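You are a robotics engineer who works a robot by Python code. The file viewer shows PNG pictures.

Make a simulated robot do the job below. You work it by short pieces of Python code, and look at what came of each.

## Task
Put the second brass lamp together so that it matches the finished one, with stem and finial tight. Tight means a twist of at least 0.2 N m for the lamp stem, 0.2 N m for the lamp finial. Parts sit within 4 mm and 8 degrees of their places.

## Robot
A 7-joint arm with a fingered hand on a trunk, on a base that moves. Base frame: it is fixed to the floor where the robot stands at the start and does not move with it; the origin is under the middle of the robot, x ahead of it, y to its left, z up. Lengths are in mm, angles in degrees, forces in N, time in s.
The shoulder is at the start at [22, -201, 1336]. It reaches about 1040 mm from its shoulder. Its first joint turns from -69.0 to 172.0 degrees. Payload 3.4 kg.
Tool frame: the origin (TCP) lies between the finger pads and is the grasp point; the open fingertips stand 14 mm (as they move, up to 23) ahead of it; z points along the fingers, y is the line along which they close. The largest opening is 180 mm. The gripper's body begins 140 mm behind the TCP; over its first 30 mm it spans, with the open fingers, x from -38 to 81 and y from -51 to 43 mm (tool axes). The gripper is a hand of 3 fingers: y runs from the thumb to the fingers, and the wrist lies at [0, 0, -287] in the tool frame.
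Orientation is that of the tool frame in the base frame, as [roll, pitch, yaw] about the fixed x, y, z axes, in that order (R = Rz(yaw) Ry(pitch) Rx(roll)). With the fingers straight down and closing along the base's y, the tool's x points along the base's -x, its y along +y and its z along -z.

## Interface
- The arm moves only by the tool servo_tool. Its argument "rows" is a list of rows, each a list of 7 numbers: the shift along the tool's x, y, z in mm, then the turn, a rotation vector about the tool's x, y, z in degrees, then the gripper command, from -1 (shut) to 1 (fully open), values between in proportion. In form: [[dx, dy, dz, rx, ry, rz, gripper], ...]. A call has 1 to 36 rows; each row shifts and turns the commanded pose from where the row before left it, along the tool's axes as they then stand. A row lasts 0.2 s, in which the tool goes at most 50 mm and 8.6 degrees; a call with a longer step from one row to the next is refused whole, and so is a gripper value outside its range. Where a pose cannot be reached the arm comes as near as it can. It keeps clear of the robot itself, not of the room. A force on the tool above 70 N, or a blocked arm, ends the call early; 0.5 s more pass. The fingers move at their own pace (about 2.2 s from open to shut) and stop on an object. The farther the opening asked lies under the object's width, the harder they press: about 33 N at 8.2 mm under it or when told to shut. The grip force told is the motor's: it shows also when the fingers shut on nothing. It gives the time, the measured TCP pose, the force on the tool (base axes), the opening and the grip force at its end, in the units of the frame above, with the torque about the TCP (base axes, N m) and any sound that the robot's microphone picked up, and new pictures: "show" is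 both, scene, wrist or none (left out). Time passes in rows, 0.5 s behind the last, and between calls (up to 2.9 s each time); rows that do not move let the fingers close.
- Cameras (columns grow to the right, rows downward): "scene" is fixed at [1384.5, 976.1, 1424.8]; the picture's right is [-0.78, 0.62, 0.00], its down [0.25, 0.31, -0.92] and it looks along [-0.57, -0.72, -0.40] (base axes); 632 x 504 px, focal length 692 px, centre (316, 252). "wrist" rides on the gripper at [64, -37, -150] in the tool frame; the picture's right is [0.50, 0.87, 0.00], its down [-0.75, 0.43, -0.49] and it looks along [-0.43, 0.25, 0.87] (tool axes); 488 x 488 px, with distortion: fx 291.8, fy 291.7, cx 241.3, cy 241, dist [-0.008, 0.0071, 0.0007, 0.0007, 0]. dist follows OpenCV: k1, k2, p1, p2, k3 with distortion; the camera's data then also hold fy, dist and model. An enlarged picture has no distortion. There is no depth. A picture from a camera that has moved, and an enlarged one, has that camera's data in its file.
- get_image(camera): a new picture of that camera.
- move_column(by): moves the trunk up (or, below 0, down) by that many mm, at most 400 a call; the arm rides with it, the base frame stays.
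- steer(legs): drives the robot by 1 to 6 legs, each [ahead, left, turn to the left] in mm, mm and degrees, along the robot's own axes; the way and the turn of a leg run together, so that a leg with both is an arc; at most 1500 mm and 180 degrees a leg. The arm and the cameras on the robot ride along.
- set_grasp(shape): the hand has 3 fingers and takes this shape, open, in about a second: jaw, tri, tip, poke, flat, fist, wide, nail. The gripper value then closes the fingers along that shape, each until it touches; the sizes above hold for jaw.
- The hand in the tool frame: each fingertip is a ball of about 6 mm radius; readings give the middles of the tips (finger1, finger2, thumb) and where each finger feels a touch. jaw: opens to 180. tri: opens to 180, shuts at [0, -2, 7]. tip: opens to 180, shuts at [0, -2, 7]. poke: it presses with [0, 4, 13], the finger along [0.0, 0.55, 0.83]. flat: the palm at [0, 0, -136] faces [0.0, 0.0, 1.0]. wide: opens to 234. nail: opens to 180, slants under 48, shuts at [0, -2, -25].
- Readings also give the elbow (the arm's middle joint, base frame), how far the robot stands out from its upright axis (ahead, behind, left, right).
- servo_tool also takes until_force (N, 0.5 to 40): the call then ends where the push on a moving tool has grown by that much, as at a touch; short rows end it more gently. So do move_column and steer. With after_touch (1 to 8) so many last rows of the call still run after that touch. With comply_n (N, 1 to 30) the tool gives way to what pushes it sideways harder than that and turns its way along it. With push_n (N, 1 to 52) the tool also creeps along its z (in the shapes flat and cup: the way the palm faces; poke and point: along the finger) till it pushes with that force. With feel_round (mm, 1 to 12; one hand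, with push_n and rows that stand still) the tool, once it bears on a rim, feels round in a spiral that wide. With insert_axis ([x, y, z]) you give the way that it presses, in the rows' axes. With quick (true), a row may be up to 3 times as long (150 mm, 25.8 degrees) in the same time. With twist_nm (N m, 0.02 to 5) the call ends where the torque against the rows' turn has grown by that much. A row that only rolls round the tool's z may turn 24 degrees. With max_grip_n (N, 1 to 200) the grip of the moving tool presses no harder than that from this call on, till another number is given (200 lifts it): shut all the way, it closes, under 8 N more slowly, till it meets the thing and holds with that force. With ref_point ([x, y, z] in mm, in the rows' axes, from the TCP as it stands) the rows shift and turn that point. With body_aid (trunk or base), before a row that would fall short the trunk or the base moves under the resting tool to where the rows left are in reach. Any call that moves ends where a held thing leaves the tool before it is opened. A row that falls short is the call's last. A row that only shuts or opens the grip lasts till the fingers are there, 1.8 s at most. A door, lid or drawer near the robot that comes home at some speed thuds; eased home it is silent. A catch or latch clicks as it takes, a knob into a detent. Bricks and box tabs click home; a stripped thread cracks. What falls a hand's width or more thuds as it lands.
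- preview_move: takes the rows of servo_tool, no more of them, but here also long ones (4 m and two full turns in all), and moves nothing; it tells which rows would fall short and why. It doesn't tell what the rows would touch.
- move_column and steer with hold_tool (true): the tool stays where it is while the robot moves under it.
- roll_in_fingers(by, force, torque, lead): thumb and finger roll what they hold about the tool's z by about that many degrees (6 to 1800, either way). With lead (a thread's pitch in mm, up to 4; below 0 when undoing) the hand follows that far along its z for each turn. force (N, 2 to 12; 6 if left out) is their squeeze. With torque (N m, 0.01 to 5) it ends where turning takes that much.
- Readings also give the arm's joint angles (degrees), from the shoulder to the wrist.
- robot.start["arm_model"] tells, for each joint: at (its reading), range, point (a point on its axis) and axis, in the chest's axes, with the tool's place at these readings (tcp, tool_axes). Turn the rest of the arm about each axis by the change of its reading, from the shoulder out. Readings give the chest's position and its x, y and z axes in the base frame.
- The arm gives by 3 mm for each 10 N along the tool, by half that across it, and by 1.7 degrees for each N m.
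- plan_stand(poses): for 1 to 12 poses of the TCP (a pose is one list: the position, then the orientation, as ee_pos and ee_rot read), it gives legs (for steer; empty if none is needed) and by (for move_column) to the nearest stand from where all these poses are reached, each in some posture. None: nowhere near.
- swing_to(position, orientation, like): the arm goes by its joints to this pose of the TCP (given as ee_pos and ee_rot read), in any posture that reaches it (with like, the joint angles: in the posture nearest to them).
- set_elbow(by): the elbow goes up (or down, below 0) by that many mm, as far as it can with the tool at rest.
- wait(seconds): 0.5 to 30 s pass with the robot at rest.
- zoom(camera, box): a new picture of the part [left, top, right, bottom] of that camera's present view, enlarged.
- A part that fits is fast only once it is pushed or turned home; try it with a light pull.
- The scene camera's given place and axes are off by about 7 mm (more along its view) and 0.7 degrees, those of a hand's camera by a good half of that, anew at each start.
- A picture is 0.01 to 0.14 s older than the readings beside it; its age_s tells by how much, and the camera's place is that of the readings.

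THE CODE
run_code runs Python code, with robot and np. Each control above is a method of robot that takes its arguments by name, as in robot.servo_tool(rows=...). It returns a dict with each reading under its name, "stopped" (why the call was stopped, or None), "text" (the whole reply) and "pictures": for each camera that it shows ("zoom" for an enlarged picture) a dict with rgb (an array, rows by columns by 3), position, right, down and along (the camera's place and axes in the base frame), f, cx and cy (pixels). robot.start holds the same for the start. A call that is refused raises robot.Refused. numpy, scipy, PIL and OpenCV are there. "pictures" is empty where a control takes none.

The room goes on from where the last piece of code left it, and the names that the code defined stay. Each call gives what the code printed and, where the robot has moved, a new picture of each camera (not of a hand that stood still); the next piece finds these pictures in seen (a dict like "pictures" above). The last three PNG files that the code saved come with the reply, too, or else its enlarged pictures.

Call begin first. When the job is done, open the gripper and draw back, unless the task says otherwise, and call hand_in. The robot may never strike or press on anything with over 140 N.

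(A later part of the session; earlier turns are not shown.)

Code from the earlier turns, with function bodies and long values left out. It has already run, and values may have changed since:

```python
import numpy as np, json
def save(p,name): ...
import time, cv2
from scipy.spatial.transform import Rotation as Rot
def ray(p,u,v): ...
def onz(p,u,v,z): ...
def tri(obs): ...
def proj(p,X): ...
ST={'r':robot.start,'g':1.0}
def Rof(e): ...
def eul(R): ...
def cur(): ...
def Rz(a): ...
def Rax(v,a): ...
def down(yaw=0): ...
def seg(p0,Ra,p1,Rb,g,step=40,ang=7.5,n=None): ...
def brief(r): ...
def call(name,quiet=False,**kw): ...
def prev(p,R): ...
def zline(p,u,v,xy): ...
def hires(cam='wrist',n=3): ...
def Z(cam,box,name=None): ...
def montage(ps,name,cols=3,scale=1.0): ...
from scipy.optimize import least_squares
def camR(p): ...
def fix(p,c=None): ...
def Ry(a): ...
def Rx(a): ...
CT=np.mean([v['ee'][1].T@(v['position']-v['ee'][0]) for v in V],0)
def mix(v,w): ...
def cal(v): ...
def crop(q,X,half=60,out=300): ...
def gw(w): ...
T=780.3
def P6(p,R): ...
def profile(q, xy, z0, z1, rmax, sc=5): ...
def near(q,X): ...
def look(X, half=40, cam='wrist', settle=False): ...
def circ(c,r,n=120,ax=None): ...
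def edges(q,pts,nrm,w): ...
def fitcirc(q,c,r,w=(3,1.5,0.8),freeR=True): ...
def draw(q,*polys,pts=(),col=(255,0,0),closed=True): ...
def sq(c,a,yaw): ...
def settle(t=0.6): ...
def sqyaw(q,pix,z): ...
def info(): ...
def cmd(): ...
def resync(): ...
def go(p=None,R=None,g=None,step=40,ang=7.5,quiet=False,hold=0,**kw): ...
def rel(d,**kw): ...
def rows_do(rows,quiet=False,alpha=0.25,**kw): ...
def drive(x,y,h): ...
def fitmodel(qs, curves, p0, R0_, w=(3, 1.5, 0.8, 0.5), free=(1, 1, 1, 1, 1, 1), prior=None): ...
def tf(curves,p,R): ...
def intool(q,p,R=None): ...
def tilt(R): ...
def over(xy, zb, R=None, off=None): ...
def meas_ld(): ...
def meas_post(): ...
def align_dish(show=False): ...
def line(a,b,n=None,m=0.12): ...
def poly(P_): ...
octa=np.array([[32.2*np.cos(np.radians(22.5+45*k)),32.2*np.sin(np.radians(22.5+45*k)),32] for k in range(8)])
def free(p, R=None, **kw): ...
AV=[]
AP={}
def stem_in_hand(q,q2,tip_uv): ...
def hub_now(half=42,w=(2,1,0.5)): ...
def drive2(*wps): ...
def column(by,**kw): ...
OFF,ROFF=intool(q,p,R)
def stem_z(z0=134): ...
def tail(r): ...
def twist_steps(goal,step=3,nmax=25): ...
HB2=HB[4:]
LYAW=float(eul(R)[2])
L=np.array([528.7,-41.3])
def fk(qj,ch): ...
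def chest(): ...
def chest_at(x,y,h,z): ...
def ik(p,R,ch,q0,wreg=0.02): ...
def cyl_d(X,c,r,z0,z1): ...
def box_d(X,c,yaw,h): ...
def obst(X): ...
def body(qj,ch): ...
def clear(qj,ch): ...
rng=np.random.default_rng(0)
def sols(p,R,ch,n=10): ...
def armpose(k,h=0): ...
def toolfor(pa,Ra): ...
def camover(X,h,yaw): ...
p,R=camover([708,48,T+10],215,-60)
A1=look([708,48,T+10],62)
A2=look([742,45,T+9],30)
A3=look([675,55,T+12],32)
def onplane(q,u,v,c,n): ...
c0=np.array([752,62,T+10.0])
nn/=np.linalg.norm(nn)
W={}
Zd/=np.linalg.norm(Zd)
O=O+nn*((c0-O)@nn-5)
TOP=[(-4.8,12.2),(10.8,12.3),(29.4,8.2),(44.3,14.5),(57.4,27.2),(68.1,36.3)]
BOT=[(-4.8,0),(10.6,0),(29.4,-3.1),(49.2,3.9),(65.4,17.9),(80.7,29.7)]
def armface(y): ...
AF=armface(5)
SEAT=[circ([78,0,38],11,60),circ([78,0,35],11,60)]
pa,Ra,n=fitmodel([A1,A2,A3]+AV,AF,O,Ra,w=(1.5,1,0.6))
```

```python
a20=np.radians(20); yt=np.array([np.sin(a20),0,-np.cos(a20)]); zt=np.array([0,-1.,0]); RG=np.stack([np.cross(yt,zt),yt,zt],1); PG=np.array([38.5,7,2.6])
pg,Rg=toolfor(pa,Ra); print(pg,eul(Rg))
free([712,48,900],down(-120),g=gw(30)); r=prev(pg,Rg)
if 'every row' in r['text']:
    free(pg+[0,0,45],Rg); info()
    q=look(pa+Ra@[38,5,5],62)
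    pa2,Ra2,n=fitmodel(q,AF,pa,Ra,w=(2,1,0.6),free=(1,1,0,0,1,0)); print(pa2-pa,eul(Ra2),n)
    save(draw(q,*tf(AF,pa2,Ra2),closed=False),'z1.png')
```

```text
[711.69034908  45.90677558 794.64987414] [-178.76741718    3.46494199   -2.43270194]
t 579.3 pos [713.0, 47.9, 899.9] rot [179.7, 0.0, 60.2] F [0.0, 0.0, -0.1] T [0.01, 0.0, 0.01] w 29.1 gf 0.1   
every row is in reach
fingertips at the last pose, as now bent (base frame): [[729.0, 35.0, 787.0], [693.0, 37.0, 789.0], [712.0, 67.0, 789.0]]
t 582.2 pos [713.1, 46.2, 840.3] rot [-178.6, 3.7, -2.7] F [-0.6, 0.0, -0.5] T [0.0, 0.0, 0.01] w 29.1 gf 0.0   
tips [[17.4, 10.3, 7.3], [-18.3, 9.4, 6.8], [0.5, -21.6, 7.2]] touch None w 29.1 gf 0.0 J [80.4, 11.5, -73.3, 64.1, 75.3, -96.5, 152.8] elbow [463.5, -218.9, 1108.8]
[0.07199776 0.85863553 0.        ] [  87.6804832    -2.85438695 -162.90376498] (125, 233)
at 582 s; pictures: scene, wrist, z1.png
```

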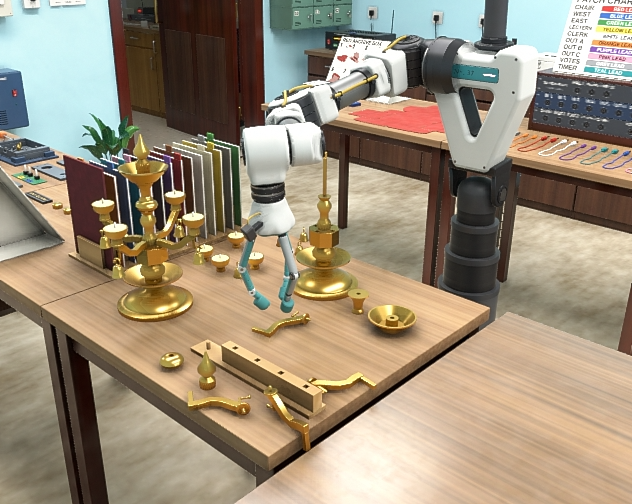

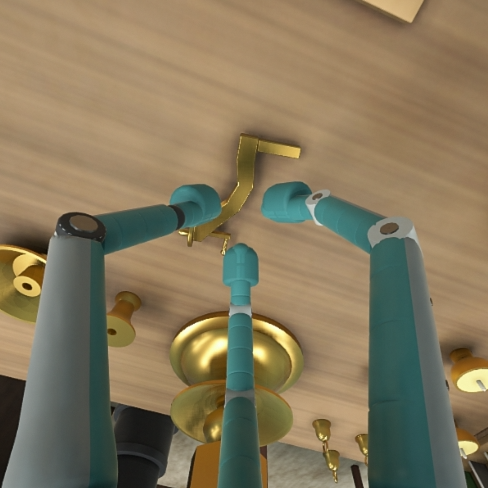

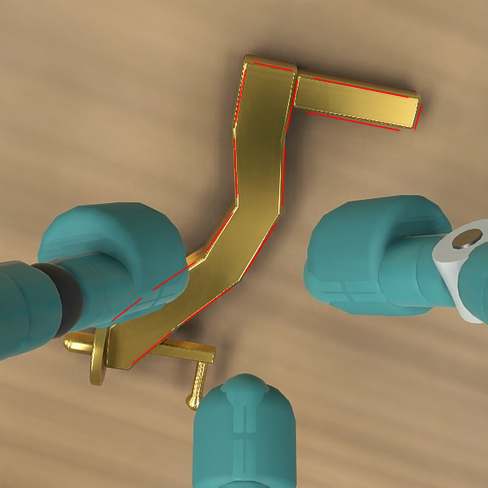

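```python
def clr(): return clear(np.array(ST['r']['joint angles']),chest())
print(clr()); c_=cmd(); r=call('set_elbow',by=70); settle(); info(); print(clr())
if np.linalg.norm(cur()[0]-c_[0])>3: resync()
q=look(pa+Ra@[38,5,5],62); pa2,Ra2,n=fitmodel(q,AF,pa2,Ra2,w=(2,1,0.6),free=(1,1,0,0,1,0))
pg,Rg=toolfor(pa2,Ra2); d=pg-q['tool'][0]; print(d)
go(cmd()[0]+[d[0],d[1],d[2]+12],Rg,step=8,until_force=4,quiet=True)
r=rel([0,0,-14],step=1,until_force=2.5); settle(); info(); print(clr())
```

```text
(19, 'lamp')
t 583.5 pos [713.2, 46.0, 840.7] rot [-178.7, 3.7, -2.5] F [-0.9, -0.6, -1.2] T [0.01, -0.02, -0.02] w 29.1 gf 0.0   
tips [[17.4, 10.3, 7.3], [-18.3, 9.4, 6.8], [0.5, -21.6, 7.2]] touch None w 29.1 gf 0.1 J [93.7, 12.8, -97.7, 64.7, 96.4, -82.9, 154.0] elbow [471.7, -226.2, 1180.0]
(52, 'lamp')
[ -0.47295201   0.62804406 -45.29720848]
t 589.3 pos [713.7, 46.9, 795.9] rot [-178.9, 3.4, -2.7] F [0.0, -0.4, 1.9] T [-0.01, -0.04, -0.04] w 29.2 gf 0.0 STOP: stopped in row 14: the force on the tool changed by as much as was asked; the commanded pose now lies on the row's line, as far along as the tool got 
tips [[18.4, 11.5, 6.2], [-18.3, 9.4, 6.8], [0.5, -21.6, 7.2]] touch [[19.9, 7.9, 14.7], None, None] w 28.8 gf 0.0 J [89.8, 11.5, -98.3, 62.3, 93.5, -80.2, 153.3] elbow [471.0, -216.8, 1152.7]
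(24, 'lamp')
at 590 s; pictures: scene, wrist, 565_zoom.png
```

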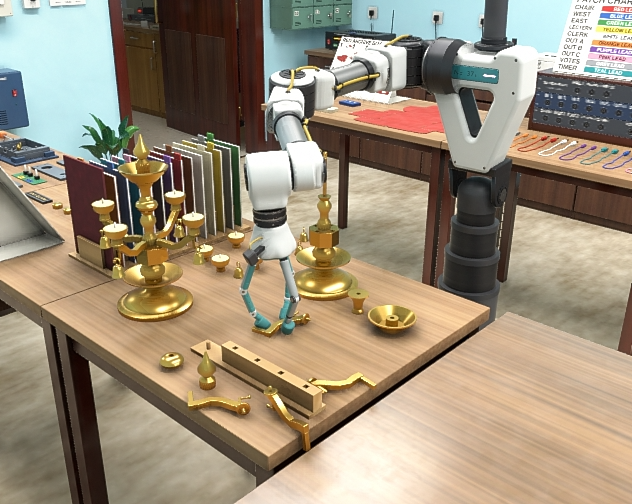

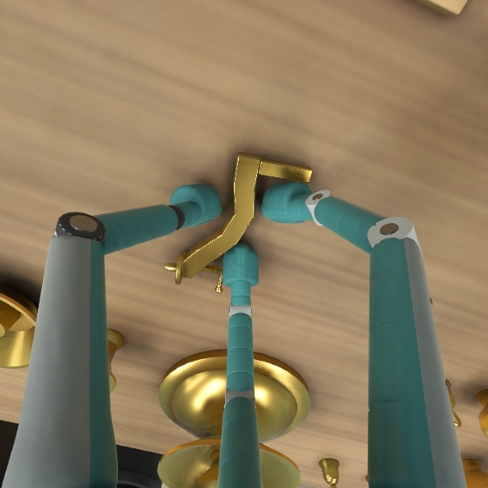

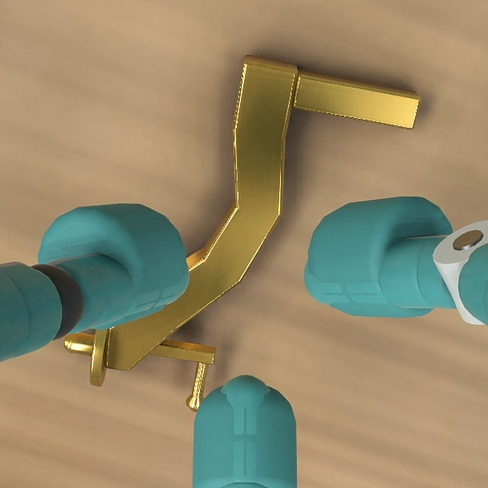

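```python
from scipy.spatial import ConvexHull
def prism(P2,h): return np.array([[x,y,z] for x,z in P2 for y in(-h,h)],float)
def cylpts(c,r,z0,z1): return np.vstack([circ([c[0],c[1],z],r,16) for z in (z0,z1)])
APARTS=[prism([TOP[i],TOP[i+1],BOT[i+1],BOT[i]],5) for i in range(5)]+[prism([(-4,0),(4,0),(4,-30),(-4,-30)],4),prism([(72.5,7.2),(76,7.2),(76,25),(72.5,25)],1.7),cylpts((77.7,0),11,36.5,39.3)]
AH=[ConvexHull(P_).equations for P_ in APARTS]
def arm_edges():
    c=[]
    for y in (5,-5):
        for P_ in (TOP,BOT): c+=[line([a[0],y,a[1]],[b[0],y,b[1]]) for a,b in zip(P_[:-1],P_[1:])]
        c+=[line([-4.8,y,0],[-4.8,y,12.2])]
    c+=[line([-4.8,-5,z],[-4.8,5,z]) for z in (0,12.2)]
    for x in(-4,4):
        for y in(-4,4): c+=[line([x,y,0],[x,y,-30],30)]
    c+=poly(sq([0,0,-30],8,0))
    c+=[line([x,y,7.2],[x,y,22]) for x in(72.5,76) for y in(-1.7,1.7)]
    for z in(36.5,39.3):
        C=circ([77.7,0,z],11,60); c+=[C[i:i+5] for i in range(0,60,5)]
    return c
AE=arm_edges()
def hidden(P_,cam,hulls):
    d=cam-P_; out=np.zeros(len(P_),bool)
    for H in hulls:
        a=P_@H[:,:3].T+H[:,3]+0.15; b=d@H[:,:3].T
        with np.errstate(divide='ignore',invalid='ignore'): t=-a/b
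        lo=np.where(b<0,t,-np.inf).max(1); hi=np.where(b>0,t,np.inf).min(1)
        out|=(np.maximum(lo,0)<np.minimum(hi,1))
    return out
def visible(q,curves,p,R,hulls):
    cam=R.T@(q['position']-p); out=[]
    for c in curves:
        v=~hidden(c,cam,hulls)
        if v.sum()>=3: out.append(c[v])
    return out
def fitvis(qs,curves,hulls,p0,R0_,w=(2,1,0.6,0.4),free=(1,1,1,1,1,1),wts=None):
    if isinstance(qs,dict): qs=[qs]
    free=np.array(free,bool); p0=np.array(p0,float); x=np.zeros(6)
    def pose(x): return p0+x[:3],R0_@Rot.from_rotvec(np.radians(x[3:])).as_matrix()
    for wi in w:
        p,R=pose(x); D=[]
        for k,q in enumerate(qs):
            cv=visible(q,curves,p,R,hulls); Pm=np.vstack(cv); Tm=np.vstack([np.gradient(c,axis=0) for c in cv]); Tm/=np.linalg.norm(Tm,axis=1)[:,None]
            sc=q['f']/np.dot(p-q['position'],q['along'])
            a=proj(q,Pm@R.T+p); t=proj(q,(Pm+0.1*Tm)@R.T+p)-a; n=np.stack([t[:,1],-t[:,0]],1); n/=np.linalg.norm(n,axis=1)[:,None]+1e-9
            e,ok=edges(q,a,n,max(2,wi*sc)); D.append((q,e[ok],n[ok],Pm[ok],sc/(1 if wts is None else wts[k])))
        def f(y):
            xx=x.copy(); xx[free]=y; p,R=pose(xx)
            return np.concatenate([((proj(q,P_@R.T+p)-e)*n).sum(1)/sc for q,e,n,P_,sc in D if len(e)]+[y*0.02])
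        s=least_squares(f,x[free],loss='cauchy',f_scale=0.15*wi+0.15); x[free]=s.x
    p,R=pose(x); return p,R,(int((np.abs(s.fun)<0.35).sum()),len(s.fun))
def drawarm(q,p,R,*extra): return draw(q,*tf(visible(q,AE,p,R,AH),p,R),*extra,closed=False)
rel([0,0,0.7],quiet=True)
r=go(g=-1,hold=3,max_grip_n=18); info()
rel([0,0,40],step=5,hold=1); settle(); info()
def arm_in_hand(p=None,R=None,scene=True,w=(3,2,1,0.6,0.4)):
    pt,Rt=cur()
    if p is None: p,R=pt+Rt@OFF,Rt@ROFF
    q=look(p+R@[38,0,5],60); q2=look(p+R@[10,0,-8],30); qs=look(p+R@[38,0,5],55,'scene'); 
    p,R,n=fitvis([q,q2]+([qs] if scene else []),AE,AH,p,R,w=w,wts=[1,1,0.6]); o,Ro=intool(q,p,R)
    print('in hand',(Ro.T@-o).round(1),'rot vs nominal',np.degrees(Rot.from_matrix(RG@Ro).as_rotvec()).round(1),n); return p,R,o,Ro,[q,q2,qs]
ROFF=RG.T; OFF=-RG.T@PG
p,R,o,Ro,qs=arm_in_hand(); montage([drawarm(x,p,R) for x in qs],'z1.png')
```

```text
t 592.5 pos [714.7, 46.7, 795.4] rot [-178.8, 3.4, -2.6] F [0.3, -0.2, 0.0] T [0.01, -0.02, 0.01] w 13.7 gf 14.8   
tips [[4.3, 6.9, 4.4], [-4.6, 6.0, 4.0], [-0.3, -11.6, 5.3]] touch [[3.6, 4.4, 4.9], [-3.0, 3.4, 6.6], [0.8, -9.2, 6.2]] w 13.7 gf 14.8 J [89.7, 11.5, -98.3, 62.3, 93.5, -80.1, 153.3] elbow [474.3, -216.0, 1152.3]
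t 594.6 pos [714.1, 46.8, 835.5] rot [-178.9, 3.3, -2.6] F [0.2, 0.3, -1.2] T [-0.05, -0.02, 0.03] w 14.9 gf 18.4   
tips [[2.0, 5.1, 4.0], [-6.8, 2.9, 4.8], [-0.1, -14.7, 6.8]] touch [[2.1, 2.0, 6.2], [-6.0, 0.3, 7.1], [-0.8, -12.5, 7.0]] w 14.9 gf 17.6 J [92.4, 12.4, -96.4, 64.3, 94.5, -83.4, 154.2] elbow [470.5, -220.2, 1171.4]
in hand [36.4  7.3  4.4] rot vs nominal [ 5.6 -3.5  3.4] (264, 284)
at 595 s; pictures: scene, wrist, z1.png
```

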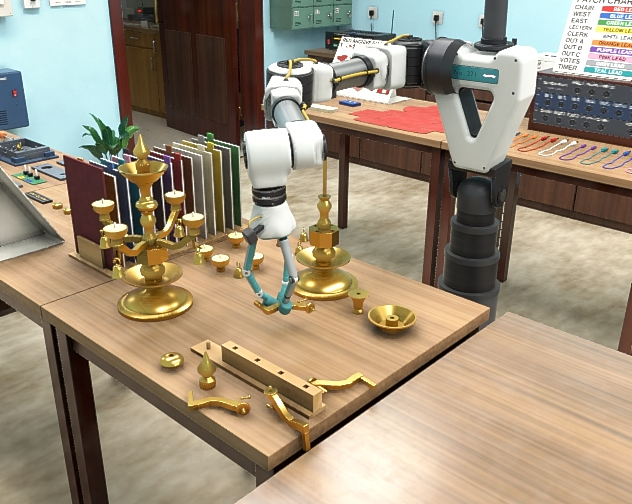

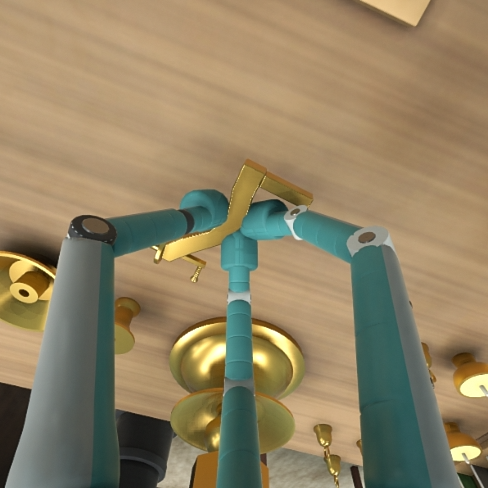

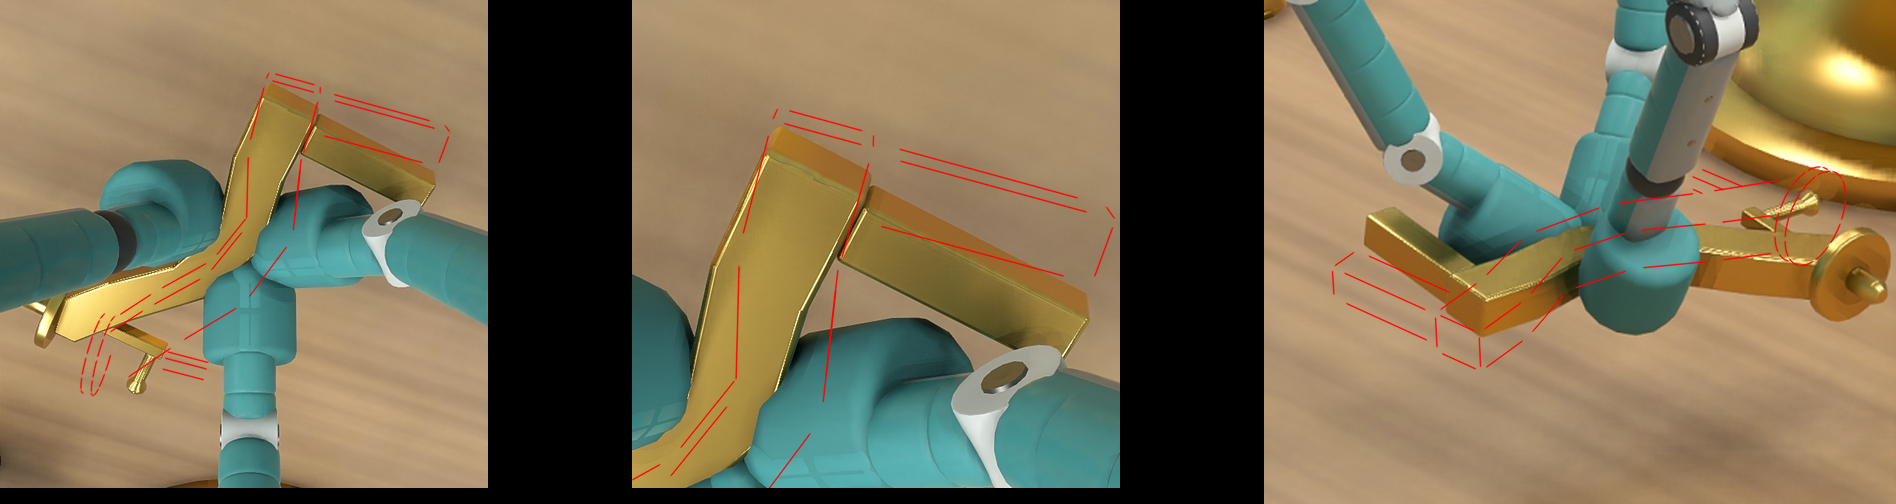

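```python
def pnp(obs_,p,R):
    def f(x):
        R2=R@Rot.from_rotvec(x[3:]).as_matrix()
        return np.concatenate([(proj(q,p+x[:3]+R2@np.array(X,float))[0]-uv)*np.dot(p-q['position'],q['along'])/q['f'] for q,X,uv in obs_])
    s=least_squares(f,np.zeros(6)); print('pnp rms',np.std(s.fun).round(2)); return p+s.x[:3],R@Rot.from_rotvec(s.x[3:]).as_matrix()
q,q2,qsn=qs
p,R=pnp([(q,(-4.8,5,12.2),(264,98)),(q,(-4.8,5,0),(311,121)),(q,(-4,4,-30),(435,187)),(q,(80.7,5,29.7),(73,342)),(q,(90.1,0,9.7),(137,384)),
 (qsn,(-4.8,5,12.2),(1487-1264,298)),(qsn,(-4,4,-30),(1366-1264,217)),(qsn,(90.1,0,9.7),(1808-1264,203)),(qsn,(77.7,0,48),(1884-1264,291))],p,R)
p,R,o,Ro,qs=arm_in_hand(p,R,w=(1.5,1,0.6,0.4)); OFF,ROFF=o,Ro; montage([drawarm(x,p,R) for x in qs],'z1.png')
for t in ST['r']['fingertips']: print((Ro.T@(np.array(t)-o)).round(1))
```

```text
pnp rms 0.38
in hand [32.2  5.4 -2.7] rot vs nominal [  8.1 -14.2  -6.3] (917, 949)
[31.3  0.6 -7.5]
[39.9  1.2 -4.4]
[31.6  0.3 12.6]
at 595 s; pictures: z1.png
```

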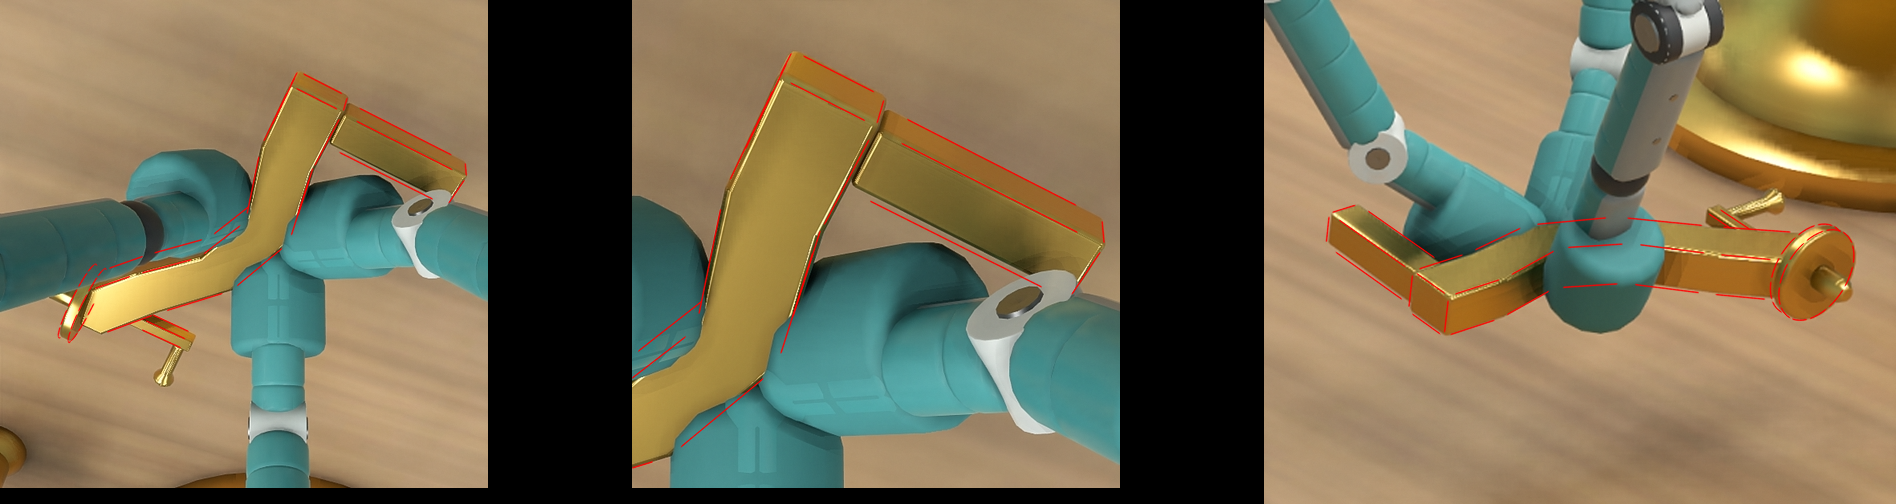

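```python
def tool_for_part(p,R): Rt=R@ROFF.T; return p-Rt@OFF,Rt
def simpath(wps,n=6):
    qj=np.array(ST['r']['joint angles'],float); ch=chest(); p0,Ra=cmd(); worst=(999,'')
    for p1,Rb in wps:
        p1=np.array(p1,float); rv=Rot.from_matrix(Ra.T@Rb).as_rotvec()
        for t in np.linspace(0,1,n+1)[1:]:
            qj,e=ik(p0+t*(p1-p0),Ra@Rot.from_rotvec(rv*t).as_matrix(),ch,qj,0.1); c=clear(qj,ch); worst=min(worst,c)
        print('sim',qj.round(),round(e,1),c,worst); p0,Ra=p1,Rb
    return worst
ph,Rh_=tool_for_part(*armpose(1,60)); print(ph,eul(Rh_))
wps=[([714,47,1000],cmd()[1]),([620,140,1000],down(-70)),([600,140,1000],down(20)),([580,140,1000],down(102)),([520,130,1000],Rh_)]
w=simpath(wps)
if w[0]>15:
    for p_,R_ in wps:
        r=free(p_,R_,step=25,ang=6); print(ST['r']['joint angles'],clr())
        if r['stopped'] or np.linalg.norm(cur()[0]-p_)>6: break
    info()
```

```text
[512.26287772  10.97653234 968.55003905] [-82.76575489   5.28959237 -70.25034974]
sim [104.  13. -91.  62. 102. -96. 153.] 0.0 (148, 'lamp') (64, 'lamp')
sim [103.   9. -86.  80.  97. -96.  61.] 0.0 (130, 'lamp') (64, 'lamp')
sim [101.  10. -83.  84.  95. -98. -25.] 0.0 (111, 'lamp') (64, 'lamp')
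sim [  99.   11.  -81.   89.   94. -100. -103.] 0.0 (119, 'lamp') (64, 'lamp')
sim [  77.   15. -126.  121.  -37. -112.  -63.] 0.2 (109, 'lamp') (64, 'lamp')
t 597.7 pos [714.4, 47.4, 1000.2] rot [-178.9, 3.4, -2.7] F [0.7, 0.5, -1.7] T [-0.01, -0.03, 0.0] w 14.9 gf 17.6   
[104.4, 11.8, -90.8, 62.1, 101.4, -96.1, 153.8] (148, 'lamp')
t 602.5 pos [619.4, 138.7, 1000.7] rot [-179.7, 0.3, 109.8] F [0.7, -0.1, -0.9] T [0.02, 0.0, 0.0] w 14.7 gf 17.9   
[102.8, 7.8, -85.9, 78.5, 96.9, -97.2, 61.7] (128, 'lamp')
t 606.8 pos [600.4, 139.7, 999.4] rot [179.9, 0.0, -160.1] F [-0.6, -0.3, -0.5] T [0.05, 0.02, 0.04] w 14.7 gf 18.5   
[101.5, 9.2, -83.4, 83.7, 95.8, -98.3, -24.6] (118, 'lamp')
t 610.6 pos [579.8, 139.8, 1001.3] rot [179.8, -0.2, -77.9] F [-0.2, -0.8, -1.5] T [-0.03, -0.01, -0.01] w 14.7 gf 18.2   
[99.1, 9.8, -80.7, 87.7, 94.2, -100.6, -103.2] (117, 'lamp')
t 615.0 pos [520.2, 130.1, 998.6] rot [-82.9, 5.5, -70.0] F [0.8, -0.1, -1.9] T [0.0, 0.05, 0.02] w 15.0 gf 18.1   
[80.8, 12.3, -129.4, 121.5, -32.8, -114.4, -59.2] (96, 'lamp')
tips [[2.8, 4.8, 3.2], [-5.1, 3.8, 5.8], [0.4, -14.3, 6.0]] touch [[2.7, 2.2, 5.5], [-6.1, 1.9, 6.5], [-0.9, -10.9, 6.3]] w 15.0 gf 18.1 J [80.8, 12.3, -129.4, 121.5, -32.8, -114.4, -59.2] elbow [456.9, -228.4, 1077.3]
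at 615 s; pictures: scene, wrist
```

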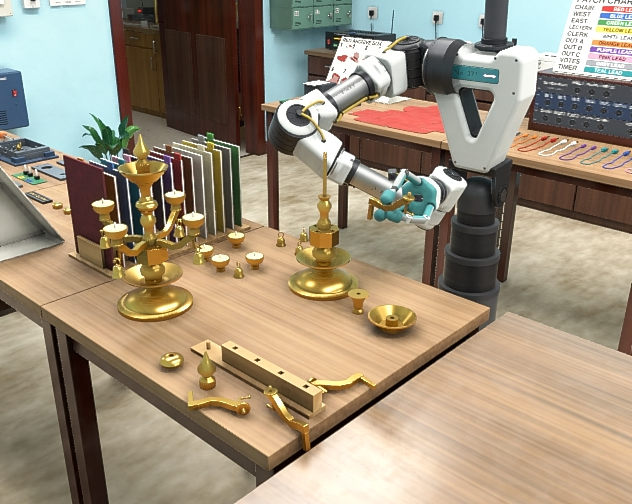

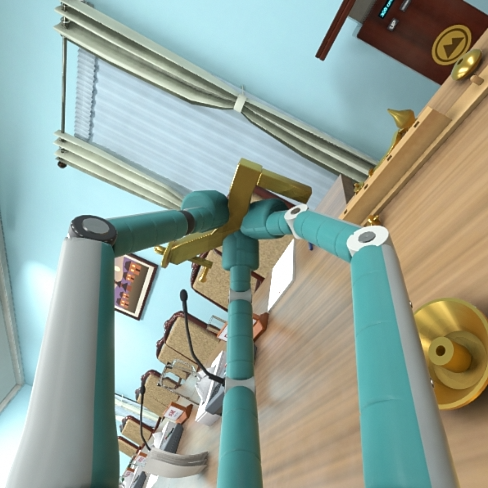

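```python
column(110,hold_tool=True); info()
free([520,100,985],Rh_); info(); print(clr())
p,R,o,Ro,qs=arm_in_hand(w=(2,1,0.6,0.4)); OFF,ROFF=o,Ro; montage([drawarm(x,p,R) for x in qs],'z1.png',scale=0.8)
ph,Rh_=tool_for_part(*armpose(1,45)); pe,_=tool_for_part(*armpose(1,0))
simpath([(ph+Rz(LYAW+90)@[40,0,0],Rh_),(ph,Rh_),(pe,Rh_)])
```

```text
column [-406.0, 137.0] [521.1, 131.0, 999.0] None
tips [[2.8, 4.8, 3.2], [-5.1, 3.8, 5.8], [0.4, -14.3, 6.0]] touch [[2.9, 2.0, 5.6], [-6.2, 0.9, 6.6], [-1.1, -11.1, 5.6]] w 15.0 gf 18.3 J [69.3, 10.2, -135.5, 105.3, -35.9, -109.6, -48.8] elbow [418.1, -225.2, 1137.6]
t 620.2 pos [519.5, 98.4, 985.7] rot [-82.7, 5.1, -70.0] F [-0.3, 0.1, -0.8] T [0.0, -0.01, 0.0] w 15.0 gf 18.0   
tips [[2.8, 4.8, 3.2], [-5.1, 3.8, 5.8], [0.4, -14.3, 6.0]] touch [[2.8, 1.9, 4.7], [-6.2, 0.4, 7.8], [0.1, -10.8, 6.3]] w 15.0 gf 18.0 J [65.9, 15.6, -134.3, 105.6, -42.3, -107.6, -50.2] elbow [409.1, -264.1, 1121.3]
(98, 'table')
in hand [33.3  5.8 -2.9] rot vs nominal [  2.7 -10.9  -8.8] (715, 740)
sim [  65.   23. -138.  111.  -45. -105.  -44.] 0.0 (90, 'table') (90, 'table')
sim [  67.   29. -141.  113.  -48. -104.  -41.] 0.0 (86, 'books') (86, 'books')
sim [  63.   26. -141.  106.  -49. -103.  -37.] 0.0 (49, 'table') (49, 'table')
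at 620 s; pictures: scene, wrist, z1.png
```

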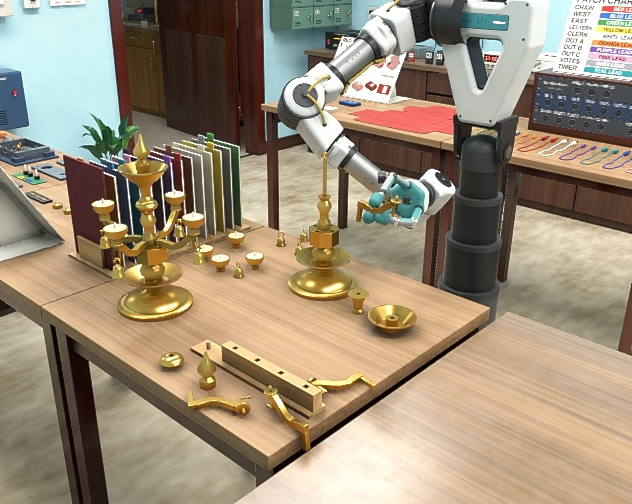

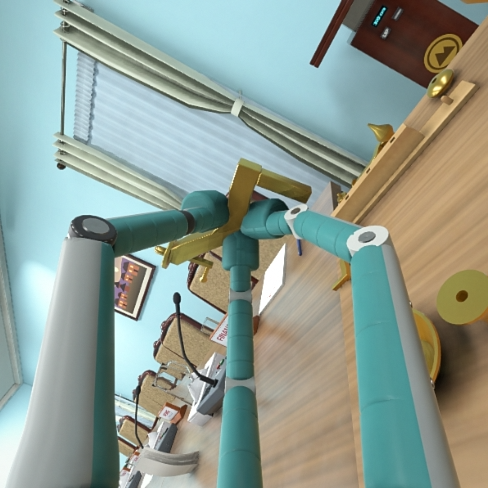

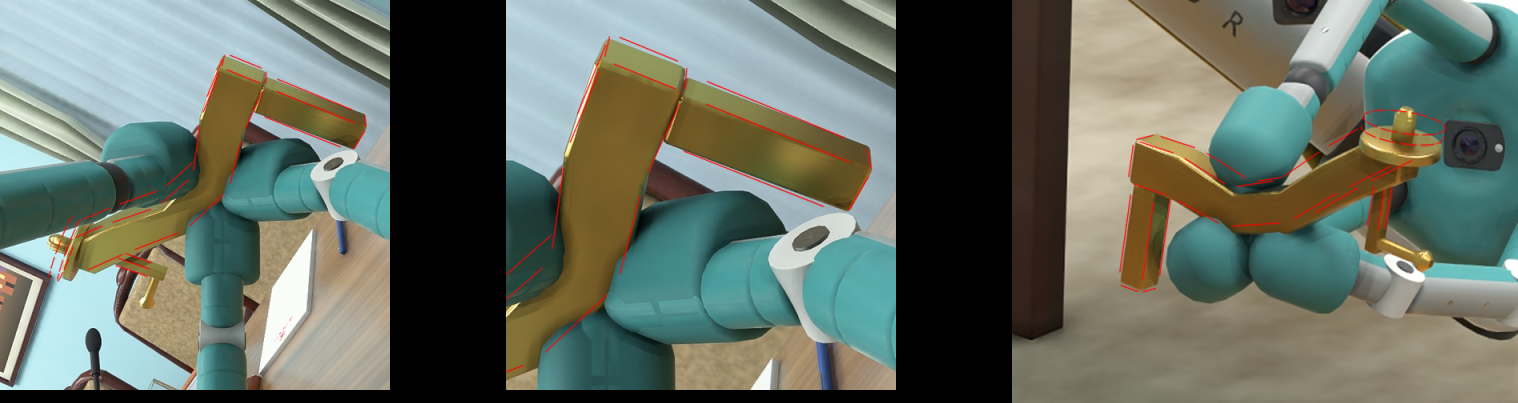

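```python
from scipy.ndimage import binary_dilation
def gradimg(q,sig):
    im=np.asarray(q['rgb']).astype(np.float32); teal=(im[...,1]>im[...,0]*1.15)&(im[...,0]<110)
    b=cv2.GaussianBlur(im,(0,0),0.8); gx=cv2.Sobel(b,cv2.CV_32F,1,0)/8; gy=cv2.Sobel(b,cv2.CV_32F,0,1)/8
    J=np.stack([(gx*gx).sum(2),(gx*gy).sum(2),(gy*gy).sum(2)],-1); m=np.sqrt(J[...,0]+J[...,2])+1e-6
    gold=(im[...,2]<im[...,0]*0.5)&(im[...,0]>50); near=binary_dilation(gold,iterations=3)
    J=J/(m*m)[...,None]*(np.minimum(m,12)/12*near)[...,None]
    return cv2.GaussianBlur(J,(0,0),sig)*sig
def search(qs,curves,hulls,p0,R0_,c,st=2.5,sr=5,free=(1,1,1,1,1,1),N=250,its=(1.6,1.6,1.2,1.2,1.2,0.8,0.8,0.8,0.5,0.5,0.5,0.5)):
    D=[]
    for q in qs:
        cv=visible(q,curves,p0,R0_,hulls); Pm=np.vstack(cv)-c; Tm=np.vstack([np.gradient(x,axis=0) for x in cv]); sc=q['f']/np.dot(p0-q['position'],q['along'])
        D.append((q,Pm,Tm,{s:gradimg(q,max(1,s*sc)) for s in set(its)}))
    pc=p0+R0_@c; fr=np.array(free,float); mu=np.zeros(6); C=np.diag((np.array([st]*3+[sr]*3)*fr)**2)
    for s in its:
        X=rng.multivariate_normal(mu,C,N); Rs=R0_@Rot.from_rotvec(np.radians(X[:,3:])).as_matrix(); sco=np.zeros(N)
        for q,Pm,Tm,G in D:
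            W_=np.einsum('nij,mj->nmi',Rs,Pm)+(pc+X[:,:3])[:,None]; Tw=np.einsum('nij,mj->nmi',Rs,Tm)
            a=proj(q,W_.reshape(-1,3)); t=proj(q,(W_+0.1*Tw).reshape(-1,3))-a; t/=np.linalg.norm(t,axis=1)[:,None]+1e-9
            H_,W2=G[s].shape[:2]; i=np.round(a).astype(int); ok=(i[:,0]>=0)&(i[:,1]>=0)&(i[:,0]<W2)&(i[:,1]<H_)
            g=G[s][i[:,1].clip(0,H_-1),i[:,0].clip(0,W2-1)]; v=(g[:,0]*t[:,1]**2-2*g[:,1]*t[:,0]*t[:,1]+g[:,2]*t[:,0]**2)*ok
            sco+=np.sqrt(np.maximum(v,0)).reshape(N,-1).mean(1)
        E=X[np.argsort(-sco)[:N//8]]; mu=E.mean(0); C=np.cov(E.T)*1.2+np.diag((np.array([0.1]*3+[0.2]*3)*fr)**2)
    R=R0_@Rot.from_rotvec(np.radians(mu[3:])).as_matrix(); return pc+mu[:3]-R@c,R
def arm_in_hand(p=None,R=None,scene=True,st=2,sr=4):
    pt,Rt=cur()
    if p is None: p,R=pt+Rt@OFF,Rt@ROFF
    q=look(p+R@[38,0,5],64); q2=look(p+R@[10,0,-8],32); qs=look(p+R@[38,0,5],55,'scene')
    p,R=search([q]+([qs] if scene else []),AE,AH,p,R,np.array([35,0,3.]),st,sr)
    p,R,n=fitvis([q,q2]+([qs] if scene else []),AE,AH,p,R,w=(1,0.6,0.4),wts=[1,1,0.6]); o,Ro=intool(q,p,R)
    print('in hand',(Ro.T@-o).round(1),'rot vs nominal',np.degrees(Rot.from_matrix(RG@Ro).as_rotvec()).round(1),'world',eul(R).round(1),n); return p,R,o,Ro,[q,q2,qs]
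t0=time.time(); p,R,o,Ro,qs=arm_in_hand(st=2.5,sr=6); print(time.time()-t0); OFF,ROFF=o,Ro; montage([drawarm(x,p,R) for x in qs],'z1.png')
```

```text
in hand [32.9  6.3 -1.7] rot vs nominal [ 6.7 -8.2 -8.5] world [-2.2  5.8 99.4] (894, 931)
6.286316871643066
at 620 s; pictures: z1.png
```

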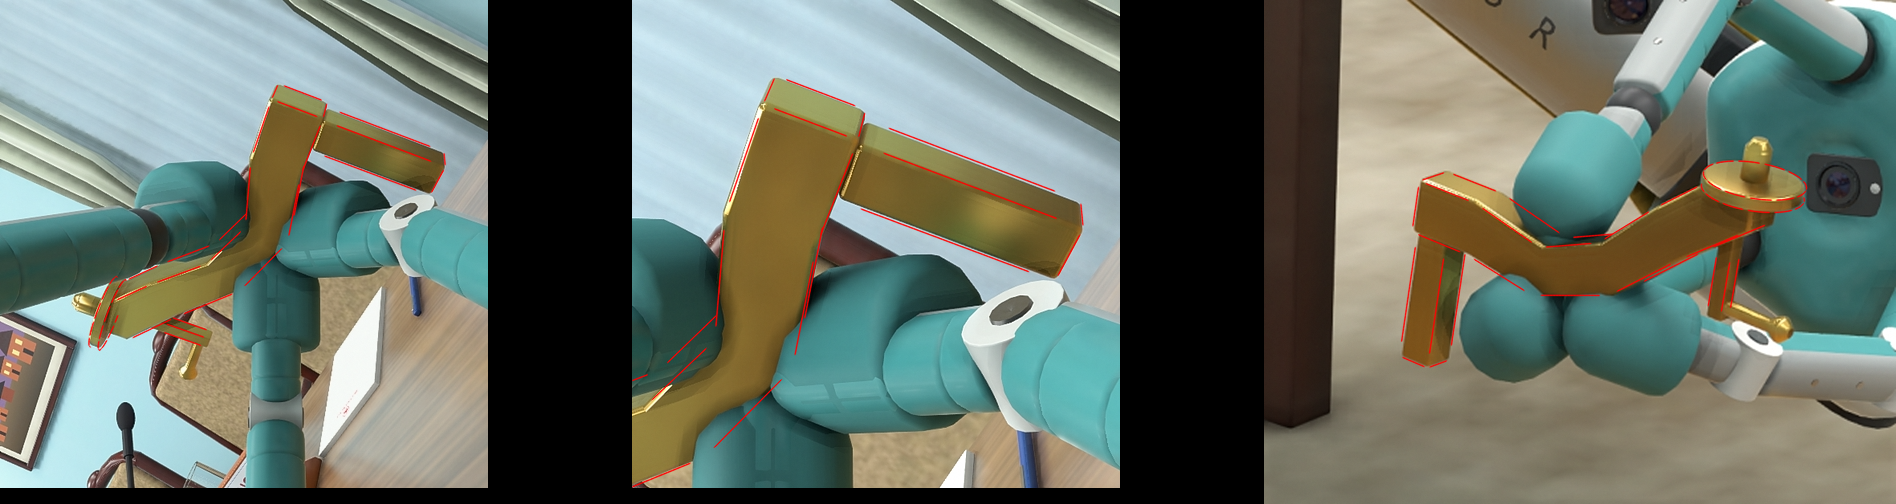

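```python
r=call('set_elbow',by=-80); settle(); info(); print(clr())
resync()
RAD=Rz(LYAW+90)@np.array([1.,0,0])
ph,Rh_=tool_for_part(*armpose(1,42))
free(ph+RAD*45,Rh_,step=15); r=go(ph+RAD*10,Rh_,step=4,until_force=3); settle(); info(); print(clr())
HUBP=np.vstack([octa,octa*[1,1,0]]); HH=[ConvexHull(HUBP).equations,ConvexHull(cylpts((0,0),14.2,32,50)).equations,ConvexHull(cylpts((0,0),10,50,100)).equations]
HE=HB2+poly(octa*[1,1,0])+[line(a,a*[1,1,0]) for a in octa]
def hub_fit(qs,w=(1.5,1,0.5),free=(1,1,1,0,0,0)):
    return fitvis(qs,HE,HH,[*L,T+99],Rz(LYAW),w=w,free=free,wts=[1,0.6])
def drawhub(q,p,R): return draw(q,*tf(visible(q,HE,p,R,HH),p,R),closed=False,col=(0,0,255))
def peg_vs_hole(k,show=True,st=1.5,sr=3):
    global OFF,ROFF
    p,R,o,Ro,qs=arm_in_hand(st=st,sr=sr); OFF,ROFF=o,Ro
    hole=armpose(k)[0]; qw=look(hole*0.6+0.4*np.array([*L,T+131])+[0,0,2],42); qc=look(hole+[0,0,8],36,'scene')
    ph,Rh,n=hub_fit([qw,qc]); hole=ph+Rh@Rz(90*k)@[22.3,0,32]; Rk=Rh@Rz(90*k)
    tip=p+R@[0,0,-30]; print('hub',(ph-[*L,T+99]).round(2),n,'tip-hole (radial,tang,up)',(Rk.T@(tip-hole)).round(2),'rot err',np.degrees(Rot.from_matrix(Rk.T@R).as_rotvec()).round(1))
    if show: montage([drawhub(drawarm(x,p,R),ph,Rh) for x in (qw,qc,qs[2])],'z1.png')
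    return p,R,hole,Rk
p,R,hole,Rk=peg_vs_hole(1)
```

```text
t 621.6 pos [521.5, 100.3, 984.3] rot [-82.7, 5.0, -70.0] F [-0.6, -0.5, -1.2] T [-0.03, 0.03, 0.01] w 15.0 gf 18.2   
tips [[2.8, 4.8, 3.2], [-5.1, 3.8, 5.8], [0.4, -14.3, 6.0]] touch [[3.2, 2.1, 4.9], [-6.6, 1.2, 7.0], [-0.5, -10.5, 6.5]] w 15.0 gf 18.4 J [47.1, 24.1, -110.8, 103.2, -59.3, -91.1, -63.8] elbow [343.1, -325.2, 1039.7]
(97, 'table')
t 624.2 pos [499.7, 55.8, 953.2] rot [-83.8, 11.2, -68.4] F [0.4, -0.1, -2.0] T [-0.03, -0.02, -0.01] w 15.7 gf 17.7   
t 626.4 pos [506.9, 21.3, 950.3] rot [-83.8, 11.2, -68.4] F [-0.4, 0.6, -1.6] T [-0.02, -0.01, -0.01] w 15.7 gf 17.8   
tips [[2.8, 4.8, 3.2], [-5.1, 3.8, 5.8], [0.4, -14.3, 6.0]] touch [[2.6, 1.9, 2.9], [-6.1, 0.6, 6.4], [0.3, -10.7, 5.4]] w 15.7 gf 17.9 J [44.7, 35.0, -113.9, 106.4, -65.6, -89.0, -50.9] elbow [321.8, -397.4, 1052.4]
(77, 'table')
in hand [33.6  5.3 -1.8] rot vs nominal [ 5.8 -8.2 -9.1] world [ -1.   -0.  100.8] (821, 905)
hub [-0.85 -0.18 -0.45] (573, 626) tip-hole (radial,tang,up) [10.52  2.01 11.02] rot err [-1. -0. -1.]
at 627 s; pictures: scene, wrist, z1.png
```

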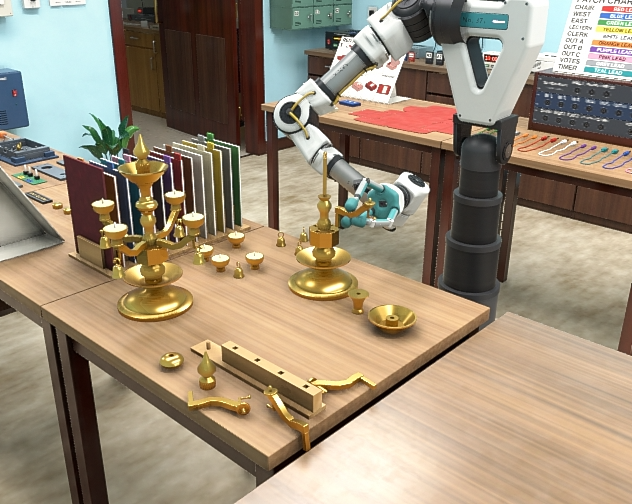

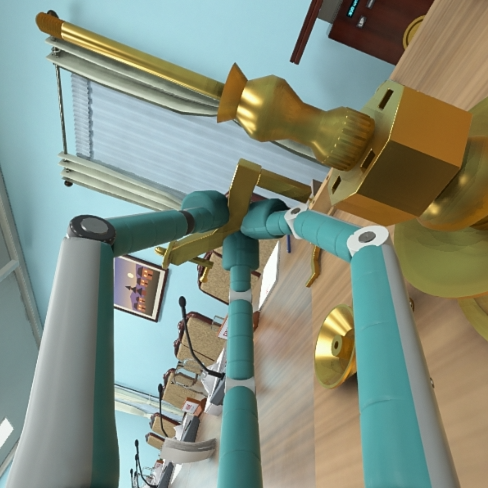

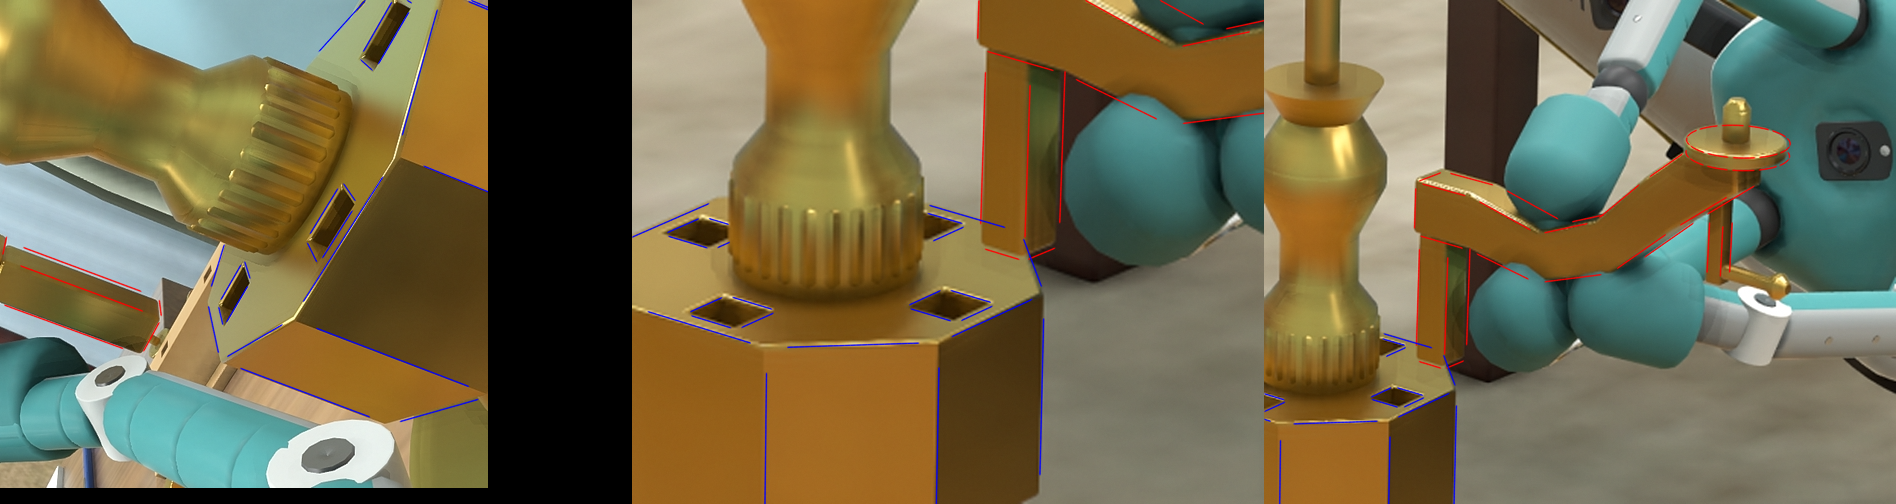

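```python
def move_part(p,R,p_new,R_new,**kw):
    # apply to the commanded pose the rigid motion that takes the measured part pose to the wanted one
    D=R_new@R.T; pc,Rc=cmd(); return go(p_new+D@(pc-p),D@Rc,**kw)
def peg_to(p,R,hole,Rk,up,**kw): return move_part(p,R,hole+Rk@[0,0,30+up],Rk,alpha=0,**kw)
r=peg_to(p,R,hole,Rk,4,step=2,until_force=3); settle()
p,R,hole,Rk=peg_vs_hole(1,st=1,sr=2)
```

```text
t 629.0 pos [511.3, 10.4, 944.8] rot [-85.0, 11.4, -67.7] F [-0.5, 0.2, -1.0] T [-0.02, -0.03, 0.03] w 15.6 gf 18.2   
in hand [33.4  5.4 -1.8] rot vs nominal [ 6.5 -8.  -8.9] world [  1.    0.3 102. ] (812, 906)
hub [-0.3   0.14 -0.05] (490, 531) tip-hole (radial,tang,up) [-0.96  0.97  4.92] rot err [1.  0.3 0.1]
at 630 s; pictures: scene, wrist, z1.png
```

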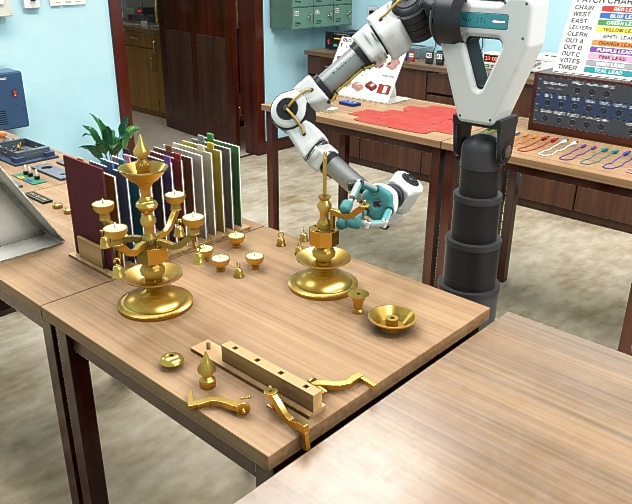

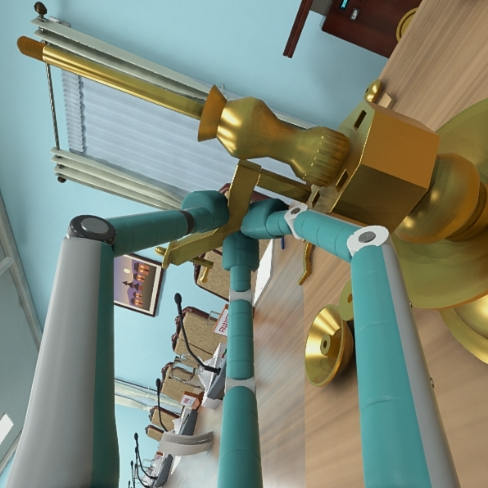

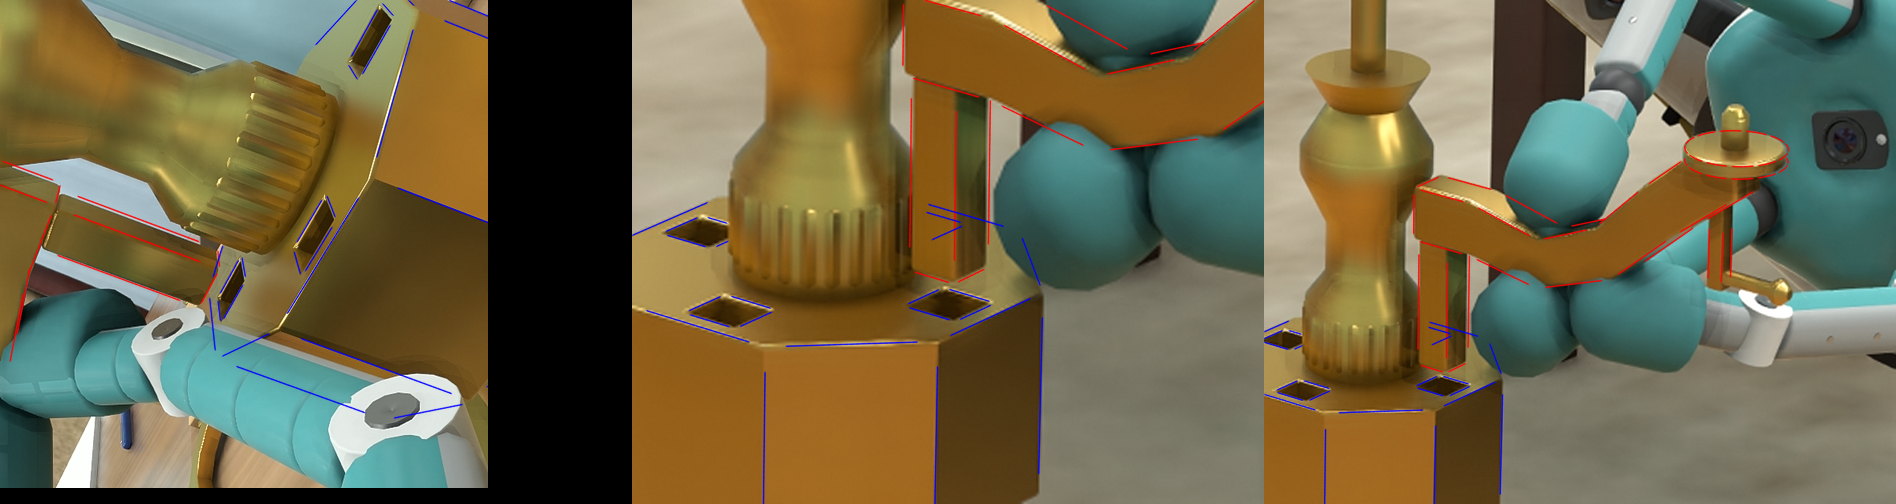

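```python
r=move_part(p,R,hole+Rk@[0,0,33],Rk@Rx(0.3),step=1,alpha=0,hold=2,quiet=True)
r=rel([0,0,-12],step=0.7,until_force=2.5,alpha=0); r=call('wait',seconds=0.6); info()
p,R,hole,Rk=peg_vs_hole(1,st=1,sr=2)
```

```text
t 632.4 pos [510.7, 11.7, 941.2] rot [-84.2, 11.7, -67.6] F [-0.4, 1.7, 0.6] T [-0.04, 0.03, -0.03] w 15.6 gf 17.9 STOP: stopped in row 6: the force on the tool changed by as much as was asked; the commanded pose now lies on the row's line, as far along as the tool got 
t 633.0 pos [510.8, 11.4, 941.2] rot [-84.2, 11.7, -67.5] F [-2.0, 1.6, 0.7] T [0.01, 0.07, -0.09] w 15.6 gf 18.1   
tips [[3.0, 4.4, 4.7], [-5.1, 3.8, 5.8], [0.4, -14.3, 6.0]] touch [[1.7, 2.2, 4.1], [-6.0, 0.7, 7.2], [-0.6, -11.6, 5.9]] w 15.6 gf 18.1 J [44.6, 36.8, -114.1, 105.6, -66.6, -87.1, -48.1] elbow [319.5, -409.3, 1056.4]
in hand [33.   5.4 -1.8] rot vs nominal [ 6.5 -8.3 -9.3] world [ 1.000e-01 -5.000e-01  1.015e+02] (888, 926)
hub [-0.47 -0.21 -0.34] (489, 521) tip-hole (radial,tang,up) [1.13 0.81 1.31] rot err [ 0.1 -0.5 -0.3]
at 633 s; pictures: scene, wrist, z1.png
```

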